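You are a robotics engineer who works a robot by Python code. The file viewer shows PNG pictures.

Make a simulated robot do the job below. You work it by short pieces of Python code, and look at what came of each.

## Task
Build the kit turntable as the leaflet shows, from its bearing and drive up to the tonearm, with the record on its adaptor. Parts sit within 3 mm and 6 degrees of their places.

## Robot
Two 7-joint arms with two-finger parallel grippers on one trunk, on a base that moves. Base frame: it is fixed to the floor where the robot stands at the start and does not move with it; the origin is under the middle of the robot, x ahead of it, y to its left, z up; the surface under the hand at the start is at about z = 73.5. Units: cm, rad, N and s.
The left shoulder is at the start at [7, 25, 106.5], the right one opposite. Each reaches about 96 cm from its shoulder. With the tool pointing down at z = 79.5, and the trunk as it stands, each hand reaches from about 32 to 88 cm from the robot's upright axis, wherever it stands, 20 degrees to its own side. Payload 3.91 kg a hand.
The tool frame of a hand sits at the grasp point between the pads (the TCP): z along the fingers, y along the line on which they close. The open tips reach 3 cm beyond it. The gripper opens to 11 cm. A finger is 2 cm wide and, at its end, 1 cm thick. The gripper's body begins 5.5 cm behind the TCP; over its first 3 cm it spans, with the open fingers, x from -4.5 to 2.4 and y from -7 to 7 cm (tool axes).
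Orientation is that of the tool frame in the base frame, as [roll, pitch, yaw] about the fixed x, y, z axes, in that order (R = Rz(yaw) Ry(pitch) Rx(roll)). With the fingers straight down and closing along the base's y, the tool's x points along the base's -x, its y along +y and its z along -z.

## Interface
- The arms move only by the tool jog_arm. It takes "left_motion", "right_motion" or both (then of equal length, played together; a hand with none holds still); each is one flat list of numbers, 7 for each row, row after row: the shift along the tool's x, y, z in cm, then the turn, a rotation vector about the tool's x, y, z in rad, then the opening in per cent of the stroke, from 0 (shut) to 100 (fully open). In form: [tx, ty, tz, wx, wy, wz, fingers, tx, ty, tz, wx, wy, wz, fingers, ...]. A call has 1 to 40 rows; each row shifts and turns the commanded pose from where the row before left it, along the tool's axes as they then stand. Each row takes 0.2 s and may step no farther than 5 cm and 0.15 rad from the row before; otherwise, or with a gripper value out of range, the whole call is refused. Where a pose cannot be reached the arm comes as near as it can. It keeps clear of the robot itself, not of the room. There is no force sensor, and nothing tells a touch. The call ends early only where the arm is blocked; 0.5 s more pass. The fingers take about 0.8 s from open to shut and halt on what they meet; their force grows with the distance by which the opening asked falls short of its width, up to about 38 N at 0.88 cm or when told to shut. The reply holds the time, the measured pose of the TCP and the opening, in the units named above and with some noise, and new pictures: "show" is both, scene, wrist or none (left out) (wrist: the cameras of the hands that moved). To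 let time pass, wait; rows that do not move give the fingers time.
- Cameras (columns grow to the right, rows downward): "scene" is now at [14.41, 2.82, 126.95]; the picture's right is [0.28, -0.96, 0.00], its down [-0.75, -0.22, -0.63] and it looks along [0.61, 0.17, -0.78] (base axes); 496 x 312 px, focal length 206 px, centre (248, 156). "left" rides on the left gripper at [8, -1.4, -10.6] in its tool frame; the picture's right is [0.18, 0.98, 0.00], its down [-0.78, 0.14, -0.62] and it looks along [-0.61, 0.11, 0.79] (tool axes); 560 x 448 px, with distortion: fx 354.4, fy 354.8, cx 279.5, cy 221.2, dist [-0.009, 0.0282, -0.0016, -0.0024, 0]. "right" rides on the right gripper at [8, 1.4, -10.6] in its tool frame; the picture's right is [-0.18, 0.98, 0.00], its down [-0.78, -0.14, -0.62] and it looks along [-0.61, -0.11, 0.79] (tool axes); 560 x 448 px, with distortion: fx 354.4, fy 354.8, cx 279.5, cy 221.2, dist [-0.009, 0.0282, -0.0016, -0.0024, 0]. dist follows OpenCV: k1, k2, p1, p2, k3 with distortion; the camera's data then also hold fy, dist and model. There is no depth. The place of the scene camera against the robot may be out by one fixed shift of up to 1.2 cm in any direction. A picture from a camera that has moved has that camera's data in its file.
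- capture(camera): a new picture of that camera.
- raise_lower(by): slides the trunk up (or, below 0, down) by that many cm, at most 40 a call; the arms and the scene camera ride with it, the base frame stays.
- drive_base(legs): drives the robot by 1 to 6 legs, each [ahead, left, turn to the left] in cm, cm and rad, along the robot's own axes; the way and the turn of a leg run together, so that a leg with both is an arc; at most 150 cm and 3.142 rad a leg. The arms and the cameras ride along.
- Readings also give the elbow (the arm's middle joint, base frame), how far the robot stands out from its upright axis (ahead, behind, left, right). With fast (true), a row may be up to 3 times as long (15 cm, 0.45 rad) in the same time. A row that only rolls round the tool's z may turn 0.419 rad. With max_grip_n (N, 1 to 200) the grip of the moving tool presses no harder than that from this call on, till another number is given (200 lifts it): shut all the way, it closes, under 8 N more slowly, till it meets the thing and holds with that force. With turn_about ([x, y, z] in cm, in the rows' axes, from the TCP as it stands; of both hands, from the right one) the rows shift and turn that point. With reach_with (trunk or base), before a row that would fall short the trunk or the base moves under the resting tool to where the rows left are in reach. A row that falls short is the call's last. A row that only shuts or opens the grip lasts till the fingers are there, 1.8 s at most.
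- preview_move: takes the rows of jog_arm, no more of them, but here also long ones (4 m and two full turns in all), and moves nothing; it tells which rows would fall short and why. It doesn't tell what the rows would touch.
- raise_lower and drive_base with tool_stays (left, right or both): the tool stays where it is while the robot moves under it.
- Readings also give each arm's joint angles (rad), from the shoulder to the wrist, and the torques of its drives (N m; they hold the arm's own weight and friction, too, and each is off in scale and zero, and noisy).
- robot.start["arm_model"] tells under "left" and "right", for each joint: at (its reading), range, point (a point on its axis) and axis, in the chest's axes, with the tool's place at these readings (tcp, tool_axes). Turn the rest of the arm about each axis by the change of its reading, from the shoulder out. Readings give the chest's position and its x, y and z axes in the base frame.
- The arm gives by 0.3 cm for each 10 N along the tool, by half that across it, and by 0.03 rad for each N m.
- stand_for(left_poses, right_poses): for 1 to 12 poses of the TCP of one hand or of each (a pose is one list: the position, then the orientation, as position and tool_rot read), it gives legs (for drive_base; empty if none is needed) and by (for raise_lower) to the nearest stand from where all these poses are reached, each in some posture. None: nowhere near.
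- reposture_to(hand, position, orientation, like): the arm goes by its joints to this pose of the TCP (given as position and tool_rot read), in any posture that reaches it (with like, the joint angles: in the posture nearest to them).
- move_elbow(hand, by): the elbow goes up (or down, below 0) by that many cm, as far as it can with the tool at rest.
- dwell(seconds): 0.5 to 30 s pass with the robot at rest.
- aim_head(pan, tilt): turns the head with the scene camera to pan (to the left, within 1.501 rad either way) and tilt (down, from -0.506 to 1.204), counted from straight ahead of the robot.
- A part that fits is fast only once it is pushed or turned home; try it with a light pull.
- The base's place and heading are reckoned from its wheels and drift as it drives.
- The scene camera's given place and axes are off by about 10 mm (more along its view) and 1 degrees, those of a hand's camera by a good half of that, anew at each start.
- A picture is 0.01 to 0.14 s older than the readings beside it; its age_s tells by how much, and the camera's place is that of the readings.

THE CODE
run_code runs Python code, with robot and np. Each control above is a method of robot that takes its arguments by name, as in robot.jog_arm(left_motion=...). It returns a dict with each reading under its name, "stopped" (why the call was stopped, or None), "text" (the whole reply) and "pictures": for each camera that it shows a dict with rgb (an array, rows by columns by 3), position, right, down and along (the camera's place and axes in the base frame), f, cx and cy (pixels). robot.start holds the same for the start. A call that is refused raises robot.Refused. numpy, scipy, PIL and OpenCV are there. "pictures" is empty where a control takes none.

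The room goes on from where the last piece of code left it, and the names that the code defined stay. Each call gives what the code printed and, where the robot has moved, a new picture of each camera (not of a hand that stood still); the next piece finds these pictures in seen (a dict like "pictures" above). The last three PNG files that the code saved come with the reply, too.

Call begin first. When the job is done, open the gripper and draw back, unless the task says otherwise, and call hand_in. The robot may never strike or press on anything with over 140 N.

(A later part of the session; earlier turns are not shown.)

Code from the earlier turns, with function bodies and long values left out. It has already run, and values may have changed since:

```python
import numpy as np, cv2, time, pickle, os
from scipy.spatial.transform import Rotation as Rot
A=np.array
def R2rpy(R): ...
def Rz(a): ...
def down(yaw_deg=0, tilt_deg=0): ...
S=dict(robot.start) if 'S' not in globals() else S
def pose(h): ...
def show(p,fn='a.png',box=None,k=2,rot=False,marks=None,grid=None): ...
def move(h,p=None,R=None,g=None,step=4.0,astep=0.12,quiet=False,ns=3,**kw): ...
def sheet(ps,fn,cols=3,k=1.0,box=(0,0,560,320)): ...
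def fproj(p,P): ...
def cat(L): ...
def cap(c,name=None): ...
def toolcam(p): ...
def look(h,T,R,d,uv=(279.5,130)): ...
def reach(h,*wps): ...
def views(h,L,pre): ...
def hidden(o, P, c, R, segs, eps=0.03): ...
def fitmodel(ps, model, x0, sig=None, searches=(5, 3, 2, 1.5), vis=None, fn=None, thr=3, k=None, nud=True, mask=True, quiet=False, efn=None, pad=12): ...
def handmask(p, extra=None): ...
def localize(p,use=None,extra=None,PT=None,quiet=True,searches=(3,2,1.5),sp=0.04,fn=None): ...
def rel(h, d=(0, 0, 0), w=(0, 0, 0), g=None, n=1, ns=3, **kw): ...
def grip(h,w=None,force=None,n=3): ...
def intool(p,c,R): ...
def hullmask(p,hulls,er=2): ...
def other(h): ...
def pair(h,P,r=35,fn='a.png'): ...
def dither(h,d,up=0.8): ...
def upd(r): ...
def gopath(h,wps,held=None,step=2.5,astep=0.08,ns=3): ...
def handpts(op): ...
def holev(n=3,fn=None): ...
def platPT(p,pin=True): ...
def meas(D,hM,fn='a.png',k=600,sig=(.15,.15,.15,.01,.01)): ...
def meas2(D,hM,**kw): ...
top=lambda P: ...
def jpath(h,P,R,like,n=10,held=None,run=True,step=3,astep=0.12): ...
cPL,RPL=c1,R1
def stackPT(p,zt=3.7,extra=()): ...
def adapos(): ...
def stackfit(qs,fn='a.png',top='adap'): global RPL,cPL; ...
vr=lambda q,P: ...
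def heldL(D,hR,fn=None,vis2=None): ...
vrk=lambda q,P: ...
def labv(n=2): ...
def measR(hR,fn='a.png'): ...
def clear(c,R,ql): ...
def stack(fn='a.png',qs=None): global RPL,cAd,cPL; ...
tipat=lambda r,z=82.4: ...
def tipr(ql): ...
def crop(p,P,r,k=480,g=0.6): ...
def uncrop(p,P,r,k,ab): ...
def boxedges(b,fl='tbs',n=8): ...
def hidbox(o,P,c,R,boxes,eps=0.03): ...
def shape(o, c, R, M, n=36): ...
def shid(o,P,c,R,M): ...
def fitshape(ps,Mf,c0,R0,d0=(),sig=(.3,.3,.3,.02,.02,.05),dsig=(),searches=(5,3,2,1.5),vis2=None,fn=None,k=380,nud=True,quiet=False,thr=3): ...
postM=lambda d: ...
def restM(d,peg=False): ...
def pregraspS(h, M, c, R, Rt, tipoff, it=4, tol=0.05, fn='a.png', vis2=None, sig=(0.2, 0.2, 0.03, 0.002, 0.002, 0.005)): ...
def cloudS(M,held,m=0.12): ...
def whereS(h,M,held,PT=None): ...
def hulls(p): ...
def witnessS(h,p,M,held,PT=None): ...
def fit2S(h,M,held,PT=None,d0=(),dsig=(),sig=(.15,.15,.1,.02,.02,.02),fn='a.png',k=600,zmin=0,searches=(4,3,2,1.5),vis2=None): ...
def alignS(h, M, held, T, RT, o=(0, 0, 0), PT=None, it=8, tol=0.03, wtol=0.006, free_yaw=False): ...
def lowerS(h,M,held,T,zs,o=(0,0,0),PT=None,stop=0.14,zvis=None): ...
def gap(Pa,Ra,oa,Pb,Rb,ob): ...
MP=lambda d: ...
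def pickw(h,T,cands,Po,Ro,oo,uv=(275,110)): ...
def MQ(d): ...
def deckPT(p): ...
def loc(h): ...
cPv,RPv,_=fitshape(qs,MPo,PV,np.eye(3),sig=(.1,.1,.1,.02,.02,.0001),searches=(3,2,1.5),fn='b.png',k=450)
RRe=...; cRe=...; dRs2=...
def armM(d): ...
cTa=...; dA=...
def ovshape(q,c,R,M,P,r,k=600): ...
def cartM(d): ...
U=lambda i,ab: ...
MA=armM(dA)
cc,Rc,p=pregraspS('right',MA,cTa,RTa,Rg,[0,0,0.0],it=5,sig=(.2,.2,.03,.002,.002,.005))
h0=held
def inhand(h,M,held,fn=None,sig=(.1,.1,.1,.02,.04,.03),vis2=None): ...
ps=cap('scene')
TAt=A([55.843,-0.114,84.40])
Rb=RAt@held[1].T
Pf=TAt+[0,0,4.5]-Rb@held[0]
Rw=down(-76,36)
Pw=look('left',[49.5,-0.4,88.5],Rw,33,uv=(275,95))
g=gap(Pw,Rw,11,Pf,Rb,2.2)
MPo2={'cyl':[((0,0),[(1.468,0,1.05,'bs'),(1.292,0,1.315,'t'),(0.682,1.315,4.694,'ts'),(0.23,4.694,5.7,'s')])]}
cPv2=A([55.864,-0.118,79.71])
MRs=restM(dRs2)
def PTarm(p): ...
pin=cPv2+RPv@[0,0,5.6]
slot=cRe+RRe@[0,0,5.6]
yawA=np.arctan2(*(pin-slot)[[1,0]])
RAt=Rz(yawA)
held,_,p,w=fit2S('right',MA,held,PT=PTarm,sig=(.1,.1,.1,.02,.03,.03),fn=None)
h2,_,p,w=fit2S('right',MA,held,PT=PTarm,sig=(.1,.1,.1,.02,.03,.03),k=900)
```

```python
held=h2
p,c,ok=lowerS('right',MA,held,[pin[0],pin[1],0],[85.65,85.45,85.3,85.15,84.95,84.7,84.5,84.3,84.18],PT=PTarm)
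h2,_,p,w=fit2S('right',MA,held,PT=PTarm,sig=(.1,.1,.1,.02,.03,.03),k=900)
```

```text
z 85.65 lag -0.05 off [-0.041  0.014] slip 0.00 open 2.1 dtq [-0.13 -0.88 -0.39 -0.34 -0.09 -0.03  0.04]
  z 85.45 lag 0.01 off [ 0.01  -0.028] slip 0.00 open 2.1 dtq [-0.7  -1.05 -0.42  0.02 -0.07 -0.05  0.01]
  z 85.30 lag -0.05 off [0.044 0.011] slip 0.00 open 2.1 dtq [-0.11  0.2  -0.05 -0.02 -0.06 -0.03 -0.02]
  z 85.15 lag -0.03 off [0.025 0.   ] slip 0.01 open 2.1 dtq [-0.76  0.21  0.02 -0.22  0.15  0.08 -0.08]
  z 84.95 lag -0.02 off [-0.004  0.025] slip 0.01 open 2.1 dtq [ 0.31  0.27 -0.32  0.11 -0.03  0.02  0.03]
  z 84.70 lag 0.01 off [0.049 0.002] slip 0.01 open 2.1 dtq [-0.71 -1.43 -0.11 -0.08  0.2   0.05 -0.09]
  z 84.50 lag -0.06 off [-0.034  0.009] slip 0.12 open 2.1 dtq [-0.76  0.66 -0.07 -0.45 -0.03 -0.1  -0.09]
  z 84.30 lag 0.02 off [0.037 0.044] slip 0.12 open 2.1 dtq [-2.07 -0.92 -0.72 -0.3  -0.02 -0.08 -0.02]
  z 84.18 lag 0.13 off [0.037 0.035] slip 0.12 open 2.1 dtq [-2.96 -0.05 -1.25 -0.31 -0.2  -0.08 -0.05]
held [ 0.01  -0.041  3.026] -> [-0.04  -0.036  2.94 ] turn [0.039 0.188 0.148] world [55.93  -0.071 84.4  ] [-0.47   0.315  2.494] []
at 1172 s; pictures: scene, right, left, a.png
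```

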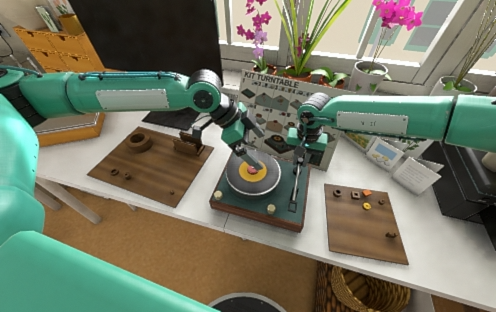

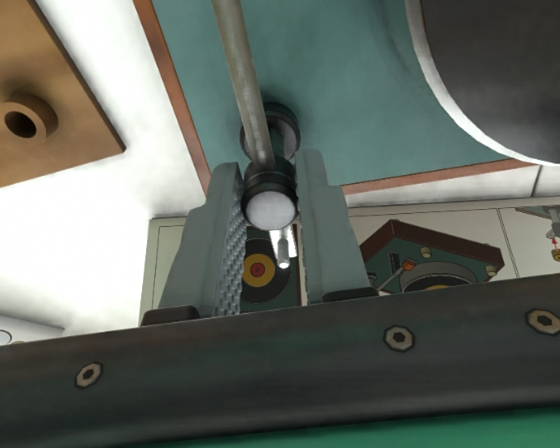

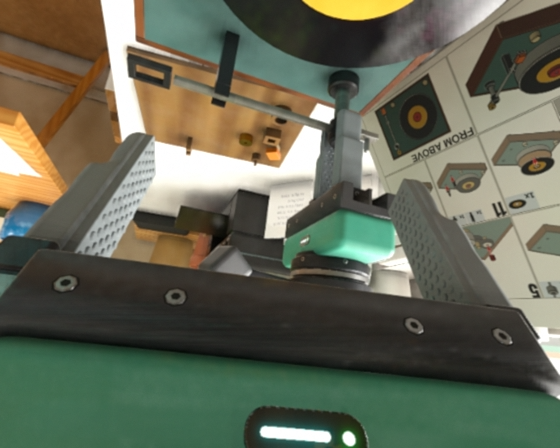

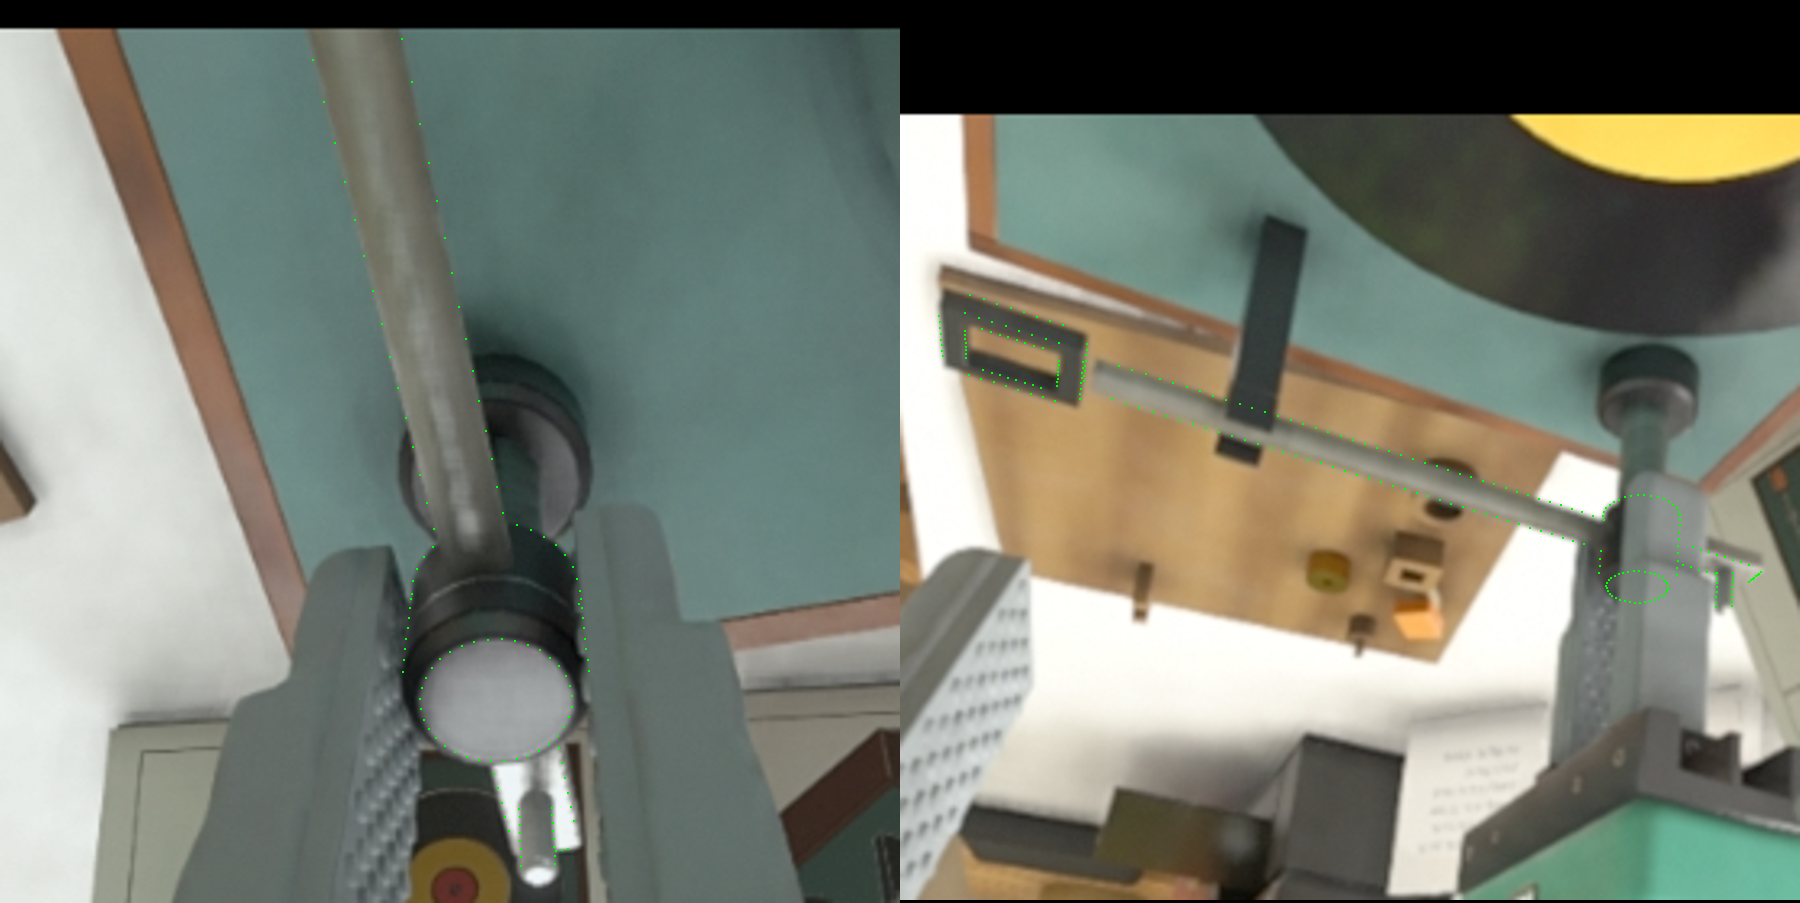

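```python
upd(robot.raise_lower(by=0.15));grip('right',3.2);upd(robot.raise_lower(by=5.0));grip('right',11)
def loc(h,PT=deckPT):
    p=cap(h);po=cap(other(h));P,T=PT(p);m=hullmask(p,hulls(po));uv=np.clip(fproj(p,P).astype(int),0,[559,447]);v=m[uv[:,1],uv[:,0]]>0;p=localize(p,PT=(P[v],T[v]),sp=0.06);p['mask']=handmask(p)&m;return p
qs=[loc('right'),loc('left')]
gopath('left',[([46,24,104],down(-70,25))],step=3)
FR=A([39.0,-0.88,85.5])
for y,t,T,d in((0,-8,FR,20),(45,20,FR,20),(-50,10,FR,21),(40,20,A([57,0,85.5]),21)):
    R=down(y,t);P=look('right',T,R,d,uv=(280,135));P[2]=max(P[2],93.0)
    if reach('right',(P,R)): move('right',P,R,quiet=True);qs.append(loc('right'));print(P,S['right_joint angles'])
vr=lambda q,P:~shid(q['position'],P,cRe,RRe,{'box':[((-.65,.65,-.95,.95,0,6.3),'')]})
cTa2,RTa2,dA2=fitshape(qs,armM,TAt,RAt,dA,(.1,.1,.1,.02,.02,.02),[.01]*8+[.05,.1]+[.05]*7,searches=(4,3,2,1.5),vis2=vr)
sheet([ovshape(q,cTa2,RTa2,armM(dA2),P,r,480) for q,P,r in[(qs[0],TAt+[1,0,1],3.5),(qs[1],TAt+[1,0,1],4),(qs[-1],TAt+[1,0,1],3.5)]+[(q,FR+[1,0,0],4) for q in qs[2:5]]],'a.png',cols=3)
```

```text
open 3.18
open 10.98
left err [ 0.116  0.01  -0.01 ] [-0.172 -0.085  0.125] q [1.585, 1.145, -1.616, 2.115, 1.674, -1.121, -0.283] elbow [ 20.1  60.7 122.9] open 10.99
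[39.394 -0.95  94.165] [1.698, 0.319, -1.96, 1.934, -1.438, 1.204, -1.604]
[36.419 -3.56  93.336] [1.723, 0.447, -2.11, 2.281, -2.155, 0.983, -1.894]
[37.163  1.313 94.69 ] [1.581, 0.216, -1.833, 2.023, -1.758, 1.492, -0.442]
[53.618 -2.834 94.054] [1.669, 0.445, -1.963, 1.81, -1.829, 0.941, -2.363]
fit [  0.004   0.089   0.055   0.     -0.      0.006   1.072   2.228   0.398   0.921   0.858   3.817   0.46    0.764   2.762   2.2   -16.786   1.585   1.133
   1.119   0.761   1.197   0.496] sd [0.015 0.01  0.017 0.003 0.001 0.    0.004 0.007 0.003 0.008 0.004 0.009 0.006 0.009 0.022 0.1   0.014 0.006 0.005 0.006 0.006 0.018 0.015] rms 0.62 n [124, 222, 120, 232, 109, 134]
at [55.847 -0.025 84.455] rpy [ 0.021 -0.017  2.952]
at 1188 s; pictures: scene, right, left, a.png
```

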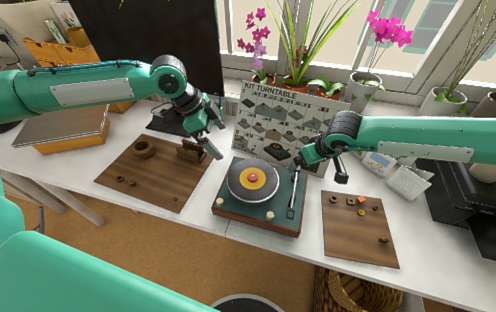

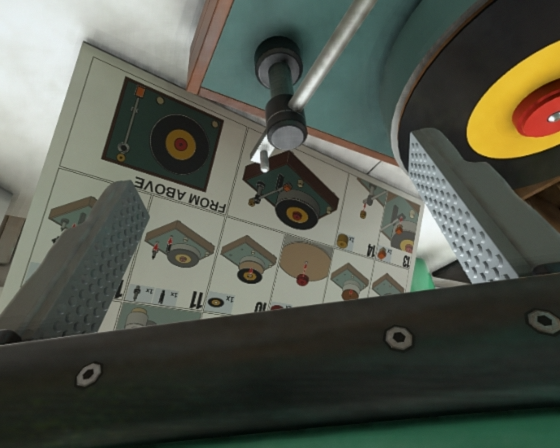

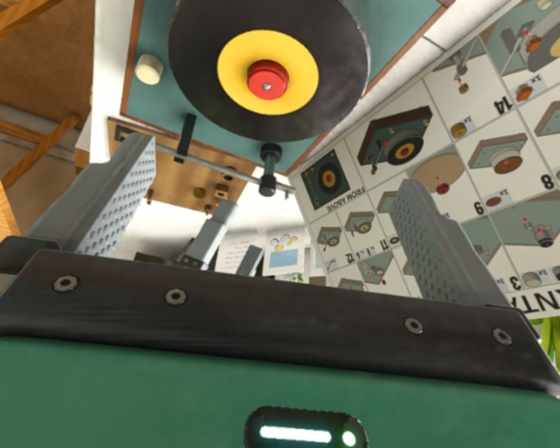

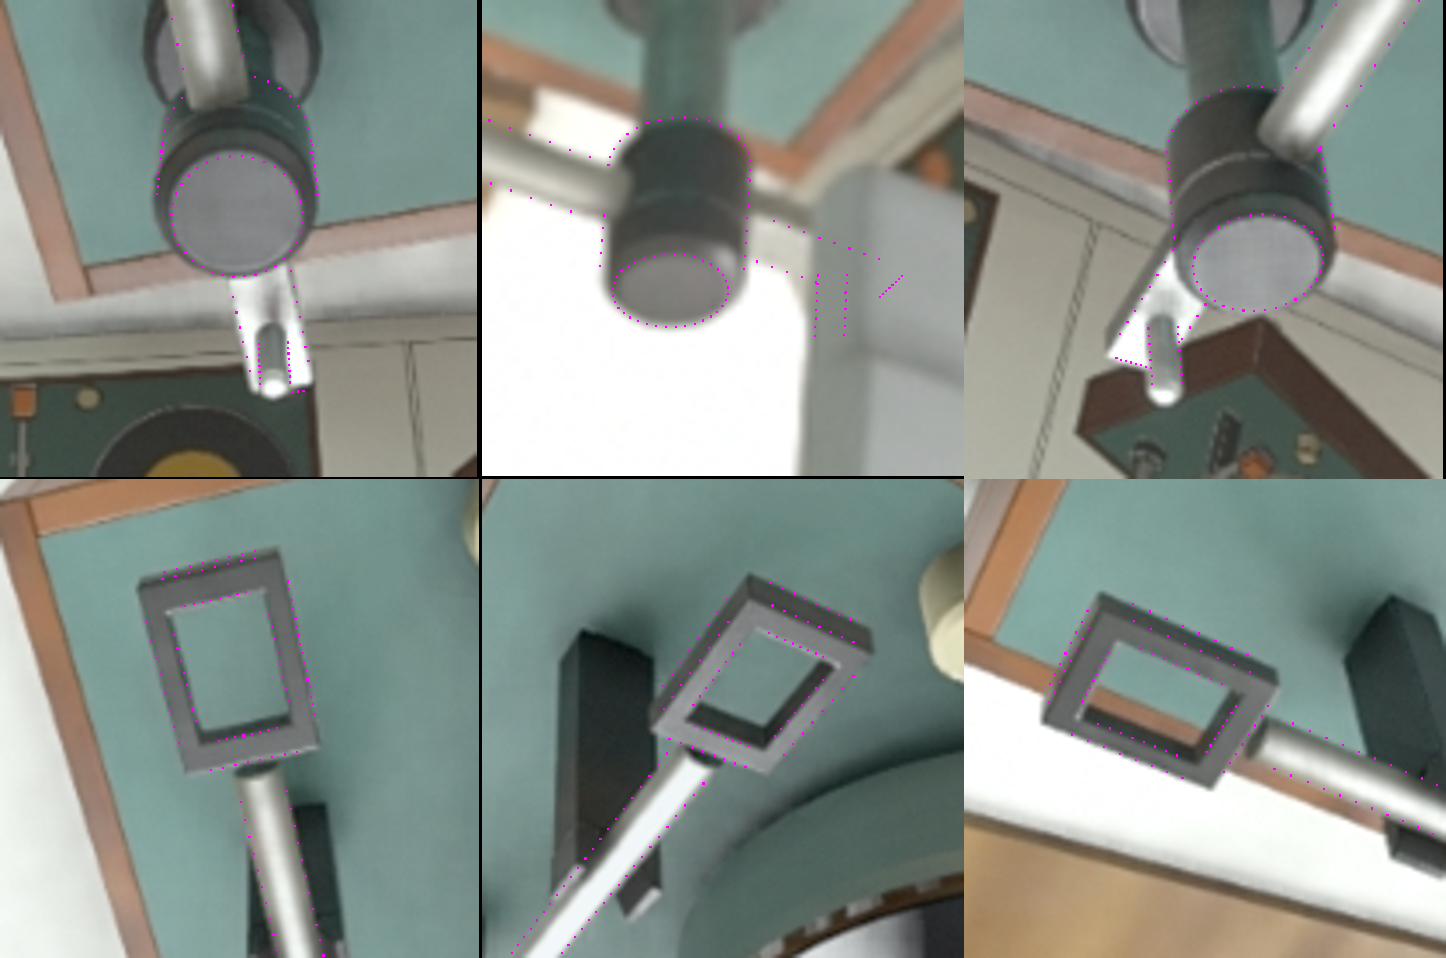

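```python
cTa,RTa,dA=cTa2,RTa2,dA2;MA=armM(dA)
gopath('right',[([52,-14,95],down(10,15))],step=3)
Tc=A([57.6,-24.8,75.4]);L=[(y,t,look('right',Tc,down(y,t),d,uv=(280,135))) for y,t,d in((38,25,20),(-52,28,20),(-100,20,21),(0,30,22))]
for l in L: print(l[0],l[1],l[2],'low',(l[2]+handpts(11)@down(l[0],l[1]).T)[:,2].min().round(1))
qs=views('right',L,'CA')
def cartM(d):
    a,b,h,H,ai,bi,ox,oy=d[:8];return {'box':[((-a,a,-b,b,h,H),'tbs'),((-ai+ox,ai+ox,-bi+oy,bi+oy,0,h),'bs')]}
cC2,RC2,dC=fitshape(qs,cartM,[57.61,-24.8,74.3],Rz(np.radians(-51.8)),[1.26,0.92,1.1,2.0,1.05,0.71,0,0],(.2,.2,.05,.003,.003,.05),[.1,.1,.3,.2,.15,.15,.1,.1],searches=(6,4,3,2,1.5),fn='a.png',k=490)
```

```text
right err [ 0.07  -0.102  0.   ] [ 0.105 -0.086 -0.201] q [1.733, 0.642, -2.002, 1.944, -1.831, 1.107, -1.941] elbow [ 34.5 -47.4 126.5] open 10.98
38 25 [ 54.184 -27.557  82.882] low 79.7
-52 28 [ 54.606 -21.081  82.642] low 79.5
-100 20 [ 58.369 -20.455  83.954] low 80.8
0 30 [ 50.962 -24.725  83.644] low 80.5
CA0 38 25 [ 54.184 -27.557  82.882] [ 27.3 -55.6 121.2] [1.597, 0.92, -2.192, 1.806, -1.923, 0.571, -2.721]
CA1 -52 28 [ 54.606 -21.081  82.642] [ 34.9 -45.9 113.2] [1.34, 0.602, -1.848, 1.744, -2.264, 1.489, -0.92]
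CA2 -100 20 [ 58.369 -20.455  83.954] [ 36.6 -41.7 111.3] [1.262, 0.483, -1.625, 1.381, -1.96, 1.646, -0.449]
CA3 0 30 [ 50.962 -24.725  83.644] [ 27.7 -55.4 117.4] [1.419, 0.901, -2.016, 2.005, -2.519, 0.991, -1.625]
fit [ 0.032  0.062 -0.041 -0.003  0.002 -0.011  1.256  0.91   1.19   2.113  0.977  0.68  -0.026 -0.021] sd [0.015 0.014 0.018 0.003 0.003 0.004 0.005 0.004 0.014 0.012 0.006 0.007 0.009 0.008] rms 0.69 n [103, 99, 103, 108]
at [ 57.642 -24.738  74.259] rpy [ -0.198  -0.03  -52.45 ]
at 1203 s; pictures: scene, right, a.png
```

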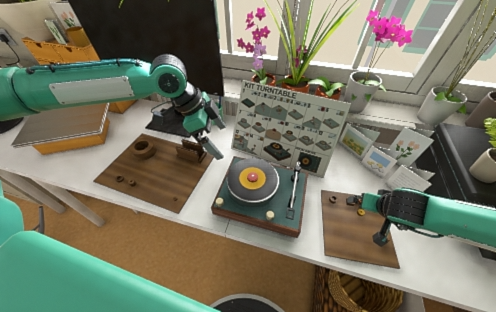

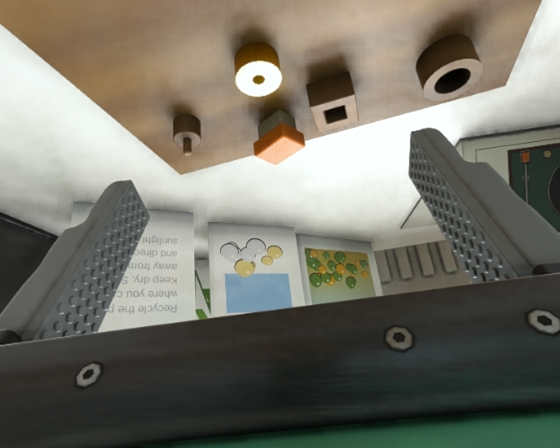

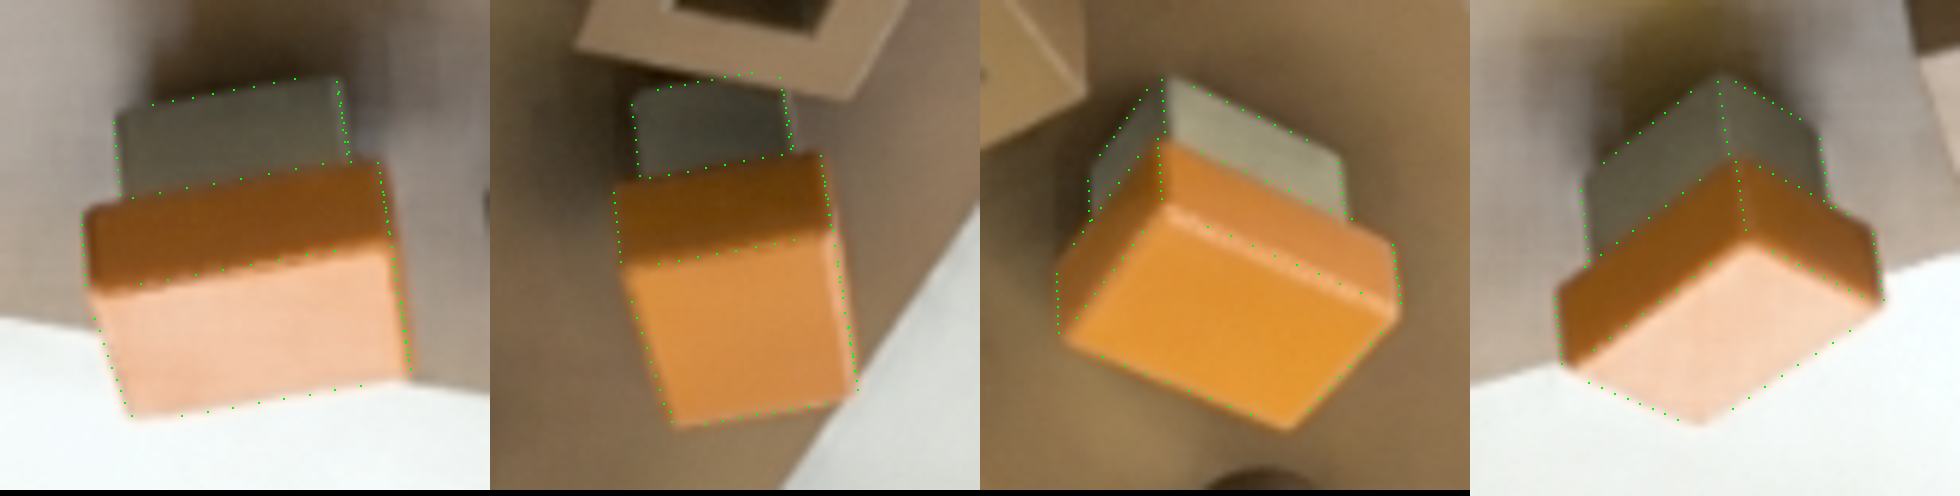

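```python
dC[6:8]=0;MC=cartM(dC);RC2=Rz(np.radians(-52.45));Rg=down(-52.45,0)
gopath('right',[([cC2[0],cC2[1],84],down(-25,10)),([cC2[0],cC2[1],82],Rg)],step=2.5,astep=0.1);grip('right',2.9)
cc,Rc,p=pregraspS('right',MC,cC2,RC2,Rg,[0,0,1.24],it=5,sig=(.2,.2,.02,.002,.002,.01))
```

```text
right err [-0.093 -0.141  0.11 ] [ 0.125 -0.164  0.304] q [1.372, 0.689, -1.822, 1.491, -1.705, 1.185, -1.375] elbow [ 33.1 -48.9 115.4] open 10.98
open 2.88
part [ 57.569 -24.747  74.275] d [-0.111 -0.149 -3.344] w [0.082 0.107 0.186]
part [ 57.641 -24.791  74.283] d [-0.114  0.089  0.032] w [ 0.143 -0.001 -0.271]
part [ 57.502 -24.834  74.267] d [ 0.002 -0.014 -0.089] w [ 0.14  -0.013  0.252]
at 1212 s; pictures: scene, right, a.png
```

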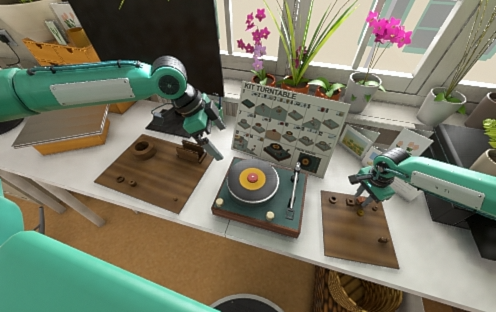

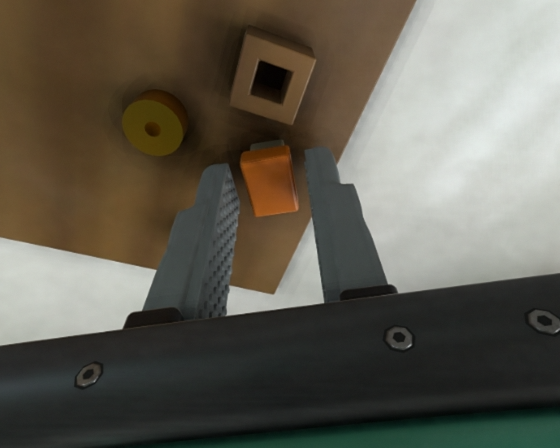

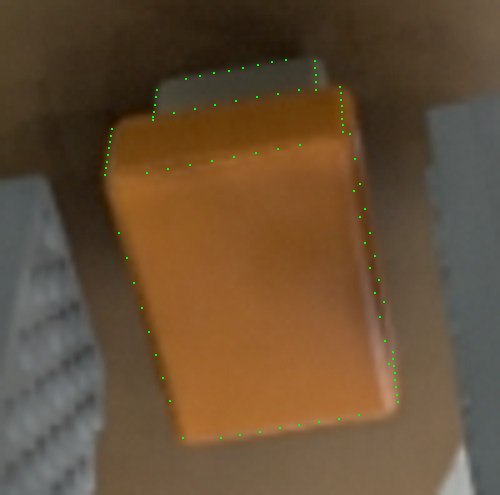

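```python
held=intool(p,cc,Rc);h0=held;print(held[0])
grip('right',2.4);grip('right',None,15,n=6)
held=inhand('right',MC,held,sig=(.1,.1,.01,.005,.005,.01));upd(robot.raise_lower(by=1.0));held=inhand('right',MC,held,sig=(.1,.1,.01,.005,.005,.01))
FRc=cTa+RTa@[dA[10],0,dA[15]];print('frame top centre',FRc);RF=Rz(R2rpy(RTa)[2]);Rb=RF@held[1].T
gopath('right',[([cC2[0],cC2[1],80],pose('right')[1])],held[0],step=1.5,ns=1);held=inhand('right',MC,held,sig=(.1,.1,.01,.005,.005,.01))
gopath('right',[([52,-21,88.5],down(-30,0))],held[0],step=1.5,astep=0.06,ns=1);held=inhand('right',MC,held,sig=(.1,.1,.01,.005,.005,.01))
gopath('right',[([41,-10,88.5],Rb),(FRc+[0,0,2.8],Rb)],held[0],step=1.5,astep=0.06);held=inhand('right',MC,held,'a.png',sig=(.1,.1,.01,.005,.005,.01))
pickw('left',FRc+[0,0,1],[(-90,35,30),(-100,35,30),(-80,35,31),(-90,40,29)],*pose('right'),2)
```

```text
[-0.01  -0.004  4.329]
open 2.43
open 1.83
t 1215.0 in hand [-0.019  0.015  4.325] turn [0.033 0.145 0.241] open 1.83
t 1215.9 in hand [-0.015  0.014  4.32 ] turn [0.071 0.299 0.41 ] open 1.83
frame top centre [39.083 -0.89  85.646]
right err [-0.124 -0.133 -0.03 ] [0. 0. 0.] q [1.396, 0.702, -1.822, 1.511, -1.693, 1.206, -1.372] elbow [ 33.2 -49.2 117.4] open 1.83
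t 1217.1 in hand [-0.012  0.006  4.318] turn [0.042 0.464 0.423] open 1.83
right err [ 0.076  0.29  -0.062] [-0.121  0.202 -0.107] q [1.527, 0.77, -1.808, 1.805, -1.67, 1.311, -1.569] elbow [ 31.6 -51.4 121.4] open 1.83
t 1219.5 in hand [-0.005  0.021  4.317] turn [0.035 0.492 0.587] open 1.83
right err [ 0.133 -0.166 -0.027] [ 0.002 -0.232 -0.004] q [1.518, 0.354, -1.812, 1.998, -1.733, 1.356, -1.517] elbow [ 39.8 -37.  120.1] open 1.83
t 1224.2 in hand [-0.005  0.023  4.315] turn [0.064 0.557 0.33 ] open 1.83
(-90, 35, 30) [39.1 10.7 99.2] gap 2.4 low 96.2 [ 1.47  0.94 -1.7   2.21  1.61 -0.86 -0.37] 0.00
(-100, 35, 30) [41.1 10.5 99.2] gap 3.2 low 96.2 [ 1.45  0.89 -1.66  2.1   1.78 -0.94 -0.67] 0.00
(-80, 35, 31) [36.9 11.3 99.8] gap 3.4 low 96.8 [ 1.47  0.99 -1.7   2.34  1.41 -0.84 -0.05] 0.00
(-90, 40, 29) [39.1 10.9 97.7] gap 3.2 low 94.7 [ 1.41  0.97 -1.7   2.2   1.64 -0.76 -0.47] 0.00
at 1224 s; pictures: scene, right, left, a.png
```

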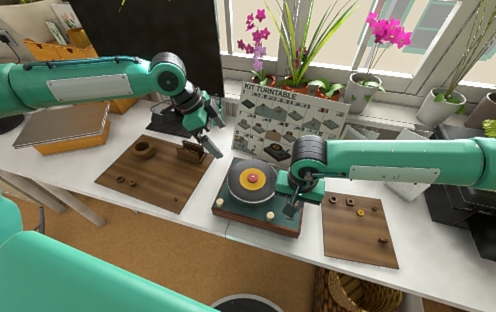

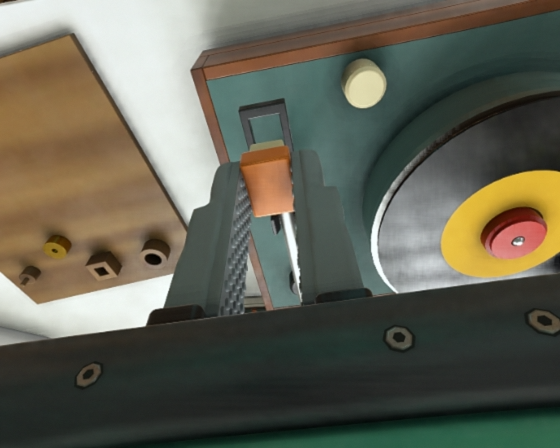

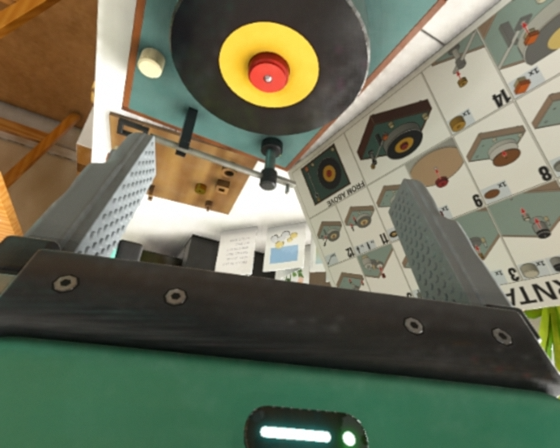

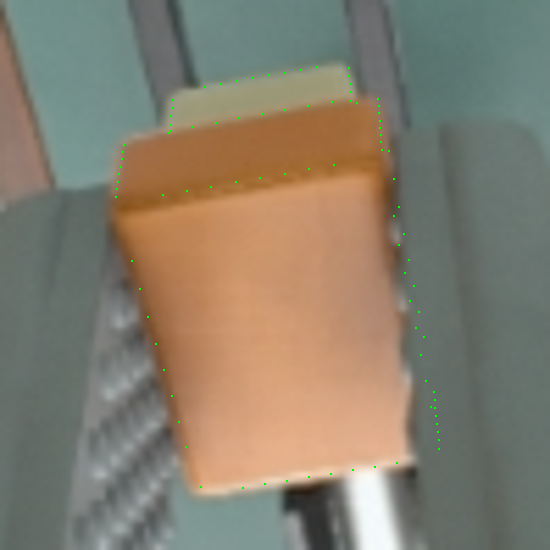

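```python
Rw=down(-92,42);Pw=look('left',FRc+[0,0,1.5],Rw,30.5,uv=(275,100));g=gap(Pw,Rw,11,*pose('right'),2);print(Pw,g,(Pw+handpts(11)@Rw.T)[:,2].min())
assert g>3.5 and reach('left',(Pw,Rw))
gopath('left',[(Pw,Rw)],step=2.5,astep=0.1)
def frameM(d):
    a,b,ai,bi,tf=d[:5];return {'box':[((-a,a,-b,b,-tf,0),'tbx'),((-ai,ai,-bi,bi,-tf,0),'tx'),((-a,a,bi,b,-tf,0),''),((-a,a,-b,-bi,-tf,0),''),((-a,-ai,-b,b,-tf,0),''),((ai,a,-b,b,-tf,0),'')],'tube':[((a+.4,0,-.27),(a+3,0,-.27),0.4,10)]}
dF=[1.585,1.133,1.08,0.76,0.5]
def meas13(held,fn='a.png',dsig=1e-3):
    global FRc,RF
    p,c0,R0=whereS('right',MC,held);w=witnessS('right',p,MC,held);p['mask']=handmask(p);MF=frameM(dF);n1=len(shape(p['position'],c0,R0,MC)[0])
    R1=lambda x:Rot.from_rotvec(x[3:6]).as_matrix()@R0;R2=lambda x:Rot.from_rotvec(x[9:12]).as_matrix()@RF
    mo=lambda x,q:cat([shape(q['position'],c0+x[:3],R1(x),MC),shape(q['position'],FRc+x[6:9],R2(x),MF)])
    vi=lambda x,q,P:~shid(q['position'],P,c0+x[:3],R1(x),MC)&~shid(q['position'],P,FRc+x[6:9],R2(x),MF)
    x,_=fitmodel([p,w],mo,np.zeros(12),(.05,.03,.05,.003,.005,.005,.1,.1,.1,.01,.01,.01),(3,2,1.5),vi,fn,k=700,quiet=True)
    c=c0+x[:3];f=FRc+x[6:9];d=f-c;print('cart',c,'frame',f,'d',d,'yaw diff %.2f'%np.degrees(R2rpy(R2(x))[2]-R2rpy(R1(x))[2]),'tilt',np.degrees(R2rpy(R1(x))[:2]),'held',intool(p,c,R1(x))[0]);return d,c,f,intool(p,c,R1(x))
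held=(held[0],A([[-1,0,0],[0,1,0],[0,0,-1.]]))
d,c,f,h2=meas13(held)
```

```text
[39.618 12.232 99.131] 3.502040698403049 96.23206561069695
left err [ 0.009  0.028 -0.119] [ 0.115  0.064 -0.346] q [1.443, 1.018, -1.698, 2.196, 1.759, -0.764, -0.592] elbow [ 24.7  58.3 119.5] open 10.99
cart [39.008 -0.699 88.571] frame [39.086 -0.918 85.6  ] d [ 0.078 -0.219 -2.971] yaw diff 0.03 tilt [-0.022 -0.232] held [-0.028  0.008  4.268]
at 1226 s; pictures: scene, left, a.png
```

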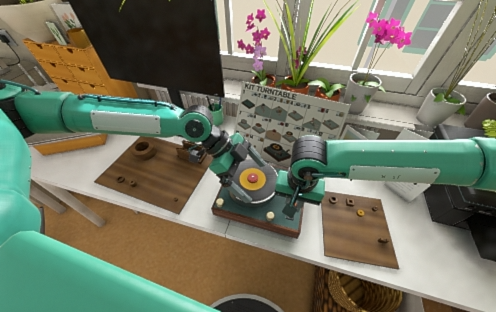

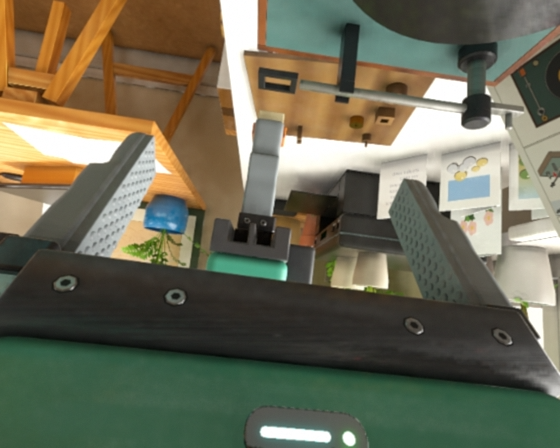

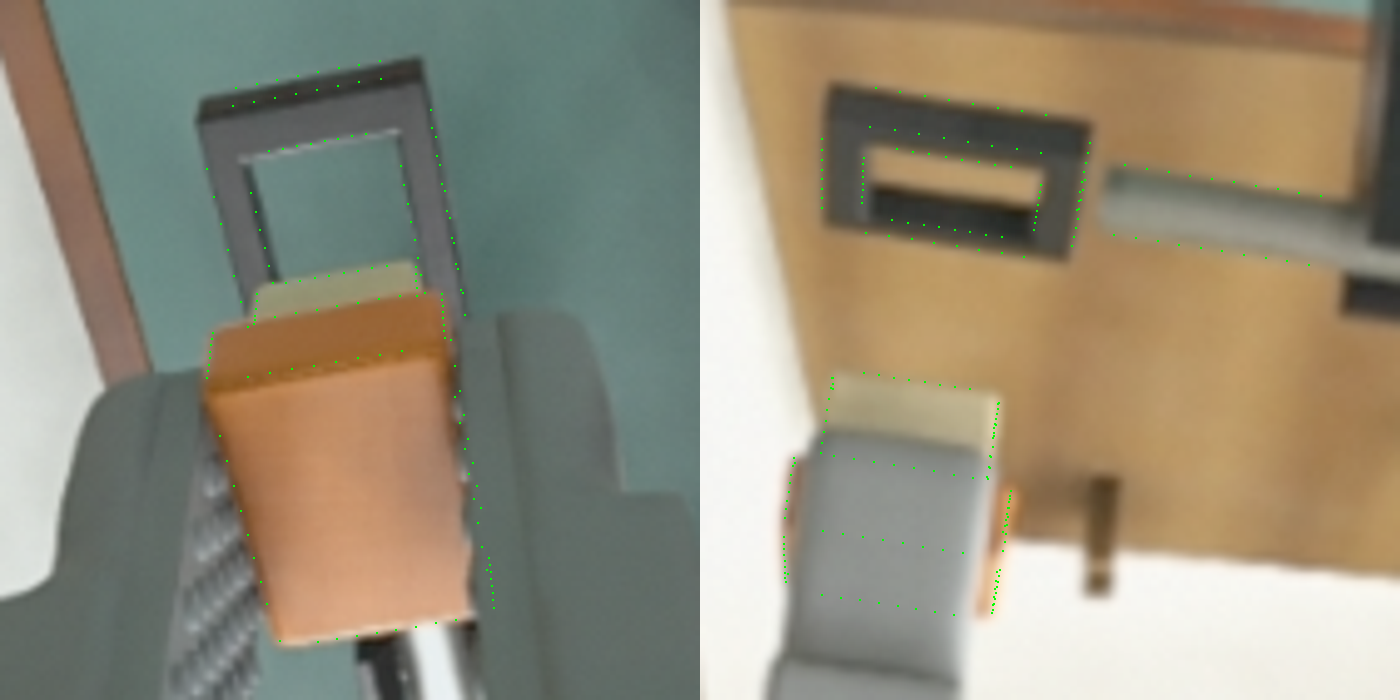

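```python
held=(A([-0.02,0.008,4.28]),h2[1]);FRc=(FRc+f)/2
rel('right',[d[0],d[1],0],n=1);upd(robot.raise_lower(by=-2.4))
for i in range(14):
    d,c,f,h2=meas13(held)
    if max(abs(d[0]),abs(d[1]))<0.027: break
    if i%2==0: rel('right',[d[0]*.8,d[1]*.8,0])
    else: dither('right',A([d[0],d[1],0])*0.6,0.5)
```

```text
cart [39.044 -0.986 86.184] frame [39.082 -0.908 85.646] d [ 0.037  0.079 -0.538] yaw diff 0.16 tilt [-0.013 -0.238] held [0.007 0.027 4.272]
cart [39.085 -0.951 86.151] frame [39.08  -0.895 85.647] d [-0.005  0.056 -0.504] yaw diff 0.12 tilt [-0.082 -0.156] held [0.011 0.009 4.265]
cart [39.031 -0.955 86.075] frame [39.084 -0.898 85.641] d [ 0.053  0.057 -0.435] yaw diff 0.06 tilt [-0.028 -0.183] held [0.008 0.005 4.26 ]
cart [39.131 -0.872 86.102] frame [39.09  -0.899 85.631] d [-0.041 -0.027 -0.471] yaw diff 0.15 tilt [-0.058 -0.211] held [0.008 0.003 4.252]
cart [39.047 -0.902 86.056] frame [39.082 -0.9   85.638] d [ 0.035  0.002 -0.417] yaw diff 0.12 tilt [-0.007 -0.191] held [ 0.018 -0.     4.24 ]
cart [39.048 -0.845 86.09 ] frame [39.085 -0.907 85.639] d [ 0.037 -0.062 -0.45 ] yaw diff 0.20 tilt [ 0.018 -0.23 ] held [0.017 0.007 4.24 ]
cart [39.09  -0.89  86.118] frame [39.086 -0.899 85.647] d [-0.003 -0.009 -0.472] yaw diff 0.15 tilt [-0.063 -0.123] held [0.004 0.006 4.27 ]
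at 1235 s; pictures: scene, right, left, a.png
```

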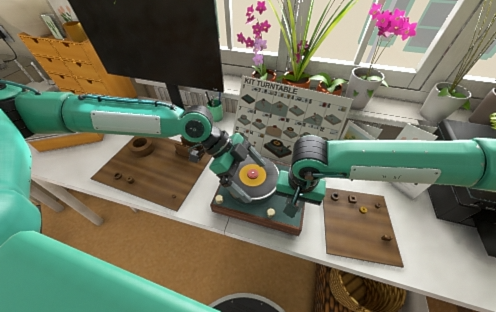

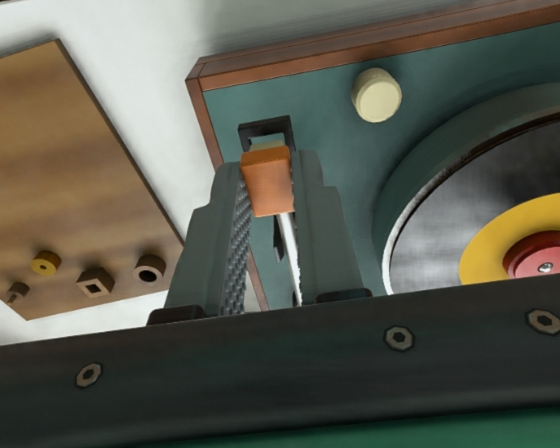

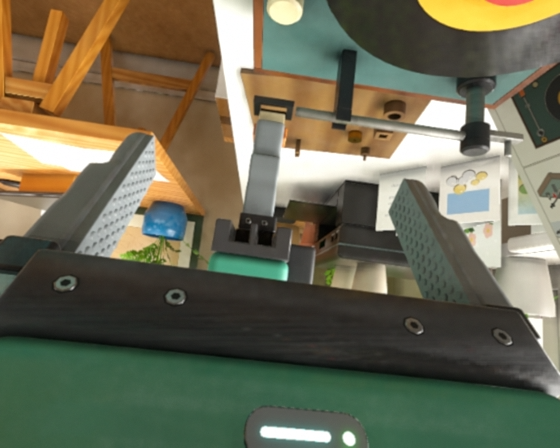

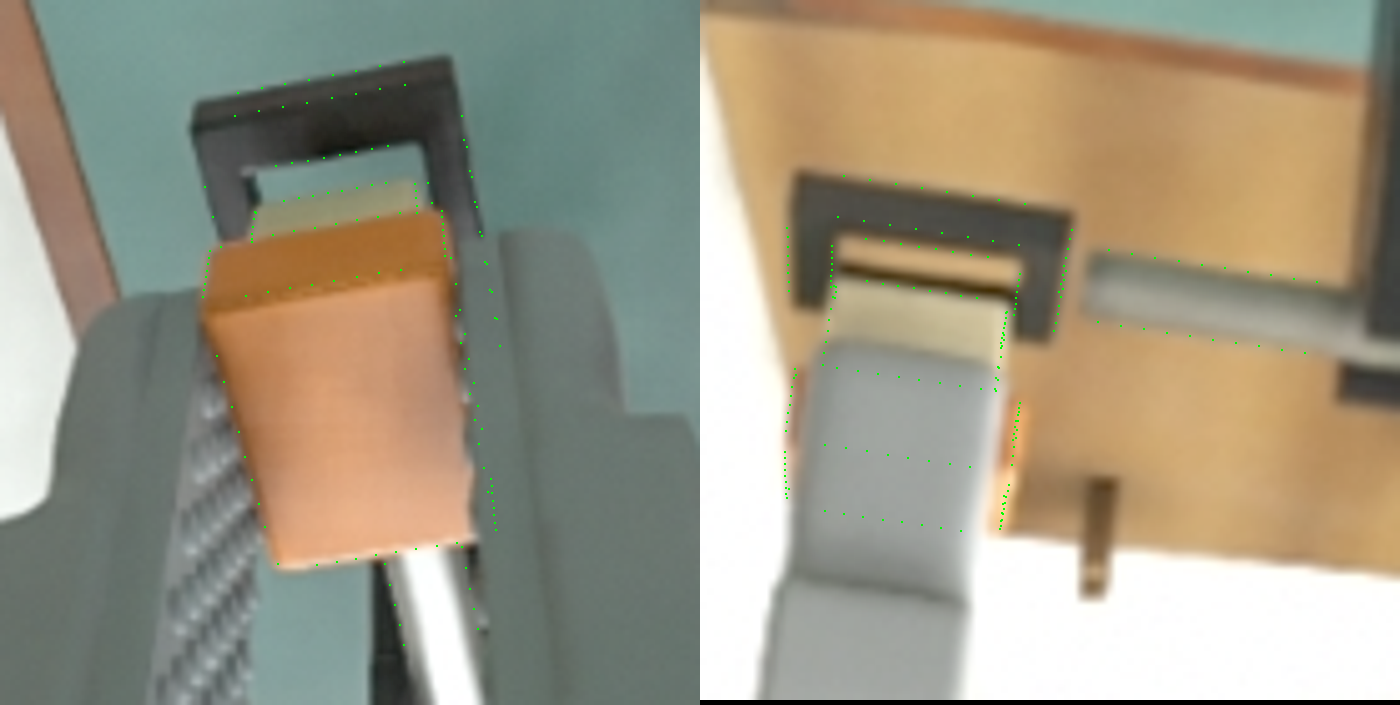

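```python
held=h2
def hubz():
    w=cap('left');w['mask']=handmask(w);MH={'cyl':MA['cyl'][:1],'box':MA['box'][:1]};MPp={'cyl':[((0,0),MPo2['cyl'][0][1][:3])]};sg=(.3,.01,.3,.001,.001,.001)
    a=fitshape([w],MH,cTa,RTa,sig=sg,nud=False,quiet=True,searches=(4,2,1.5))[0]-cTa
    b=fitshape([w],MPp,cPv2,RPv,sig=sg,nud=False,quiet=True,searches=(4,2,1.5),vis2=lambda q,P:P[:,2]<83)[0]-cPv2;return (a-b)[2]
z0=hubz();print(z0)
for dz in(-0.35,-0.2,-0.2,-0.3,-0.3,-0.2):
    upd(robot.raise_lower(by=dz));p,c,R=whereS('right',MC,held);hz=hubz()-z0;print('block bottom rel %.2f'%(c[2]-85.645),'off',c[:2]-[39.085,-0.9],'hub lift %.2f'%hz)
    if hz>0.12: print('TOUCH');break
pair('right',FRc+[0,0,0.3],r=45,fn='b.png')
```

```text
0.006445417552015442
block bottom rel 0.10 off [ 0.041 -0.014] hub lift -0.00
block bottom rel -0.10 off [ 0.069 -0.047] hub lift 0.03
block bottom rel -0.26 off [-0.011 -0.027] hub lift -0.00
block bottom rel -0.60 off [-0.002  0.001] hub lift -0.00
block bottom rel -0.86 off [ 0.021 -0.074] hub lift 0.00
block bottom rel -1.02 off [ 0.022 -0.005] hub lift 0.01
at 1239 s; pictures: scene, right, left, b.png
```

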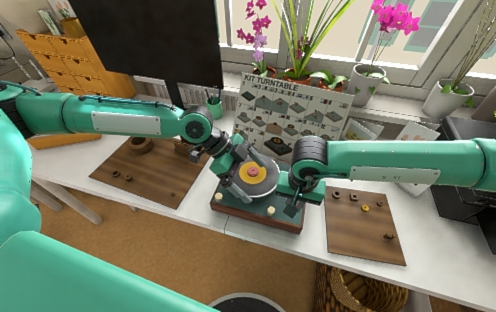

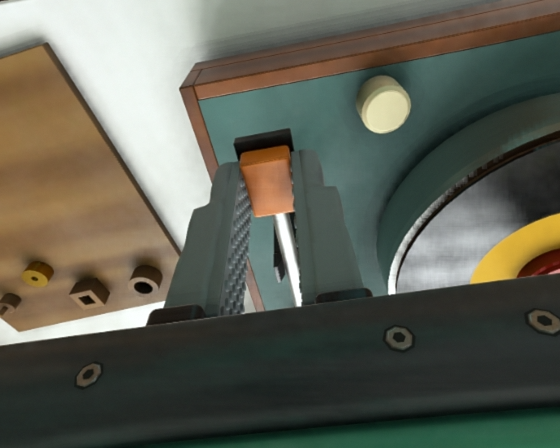

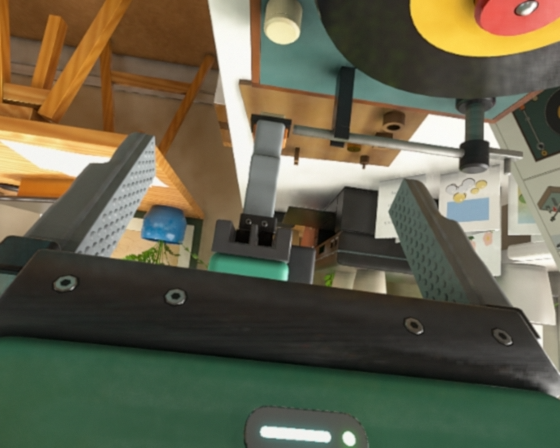

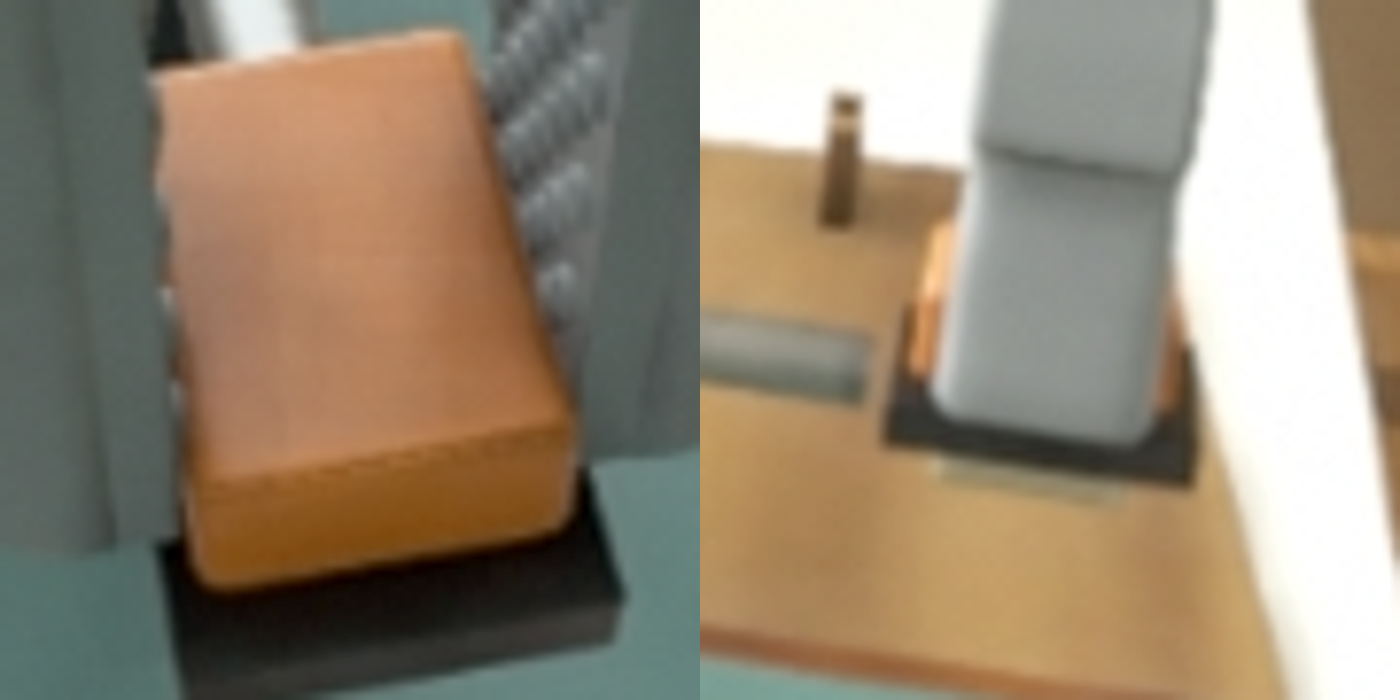

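```python
upd(robot.raise_lower(by=-0.09));print('hub lift %.2f'%(hubz()-z0))
grip('right',2.8,n=4);upd(robot.raise_lower(by=4.5));print('hub lift %.2f'%(hubz()-z0));grip('right',11)
qs=[loc('right'),loc('left')]
MCt={'box':MC['box'][:1]}
cCa,RCa,_=fitshape(qs,MCt,FRc-[0,0,dC[2]],RF,sig=(.1,.1,.1,.02,.02,.03),searches=(3,2,1.5),fn=None);print('orange bottom over frame top',cCa+[0,0,dC[2]]-[39.085,-0.9,85.645])
sheet([crop(q,FRc,3.2,k=600,g=0.8) for q in qs],'a.png',cols=2)
```

```text
hub lift 0.19
open 2.82
hub lift 0.04
open 10.94
fit [-0.06  -0.003  0.159 -0.01   0.039 -0.019] sd [0.026 0.028 0.029 0.012 0.012 0.006] rms 0.79 n [74, 30]
at [39.024 -0.907 84.592] rpy [-0.464  2.254  1.861]
orange bottom over frame top [-0.061 -0.007  0.137]
at 1244 s; pictures: scene, right, left, a.png
```

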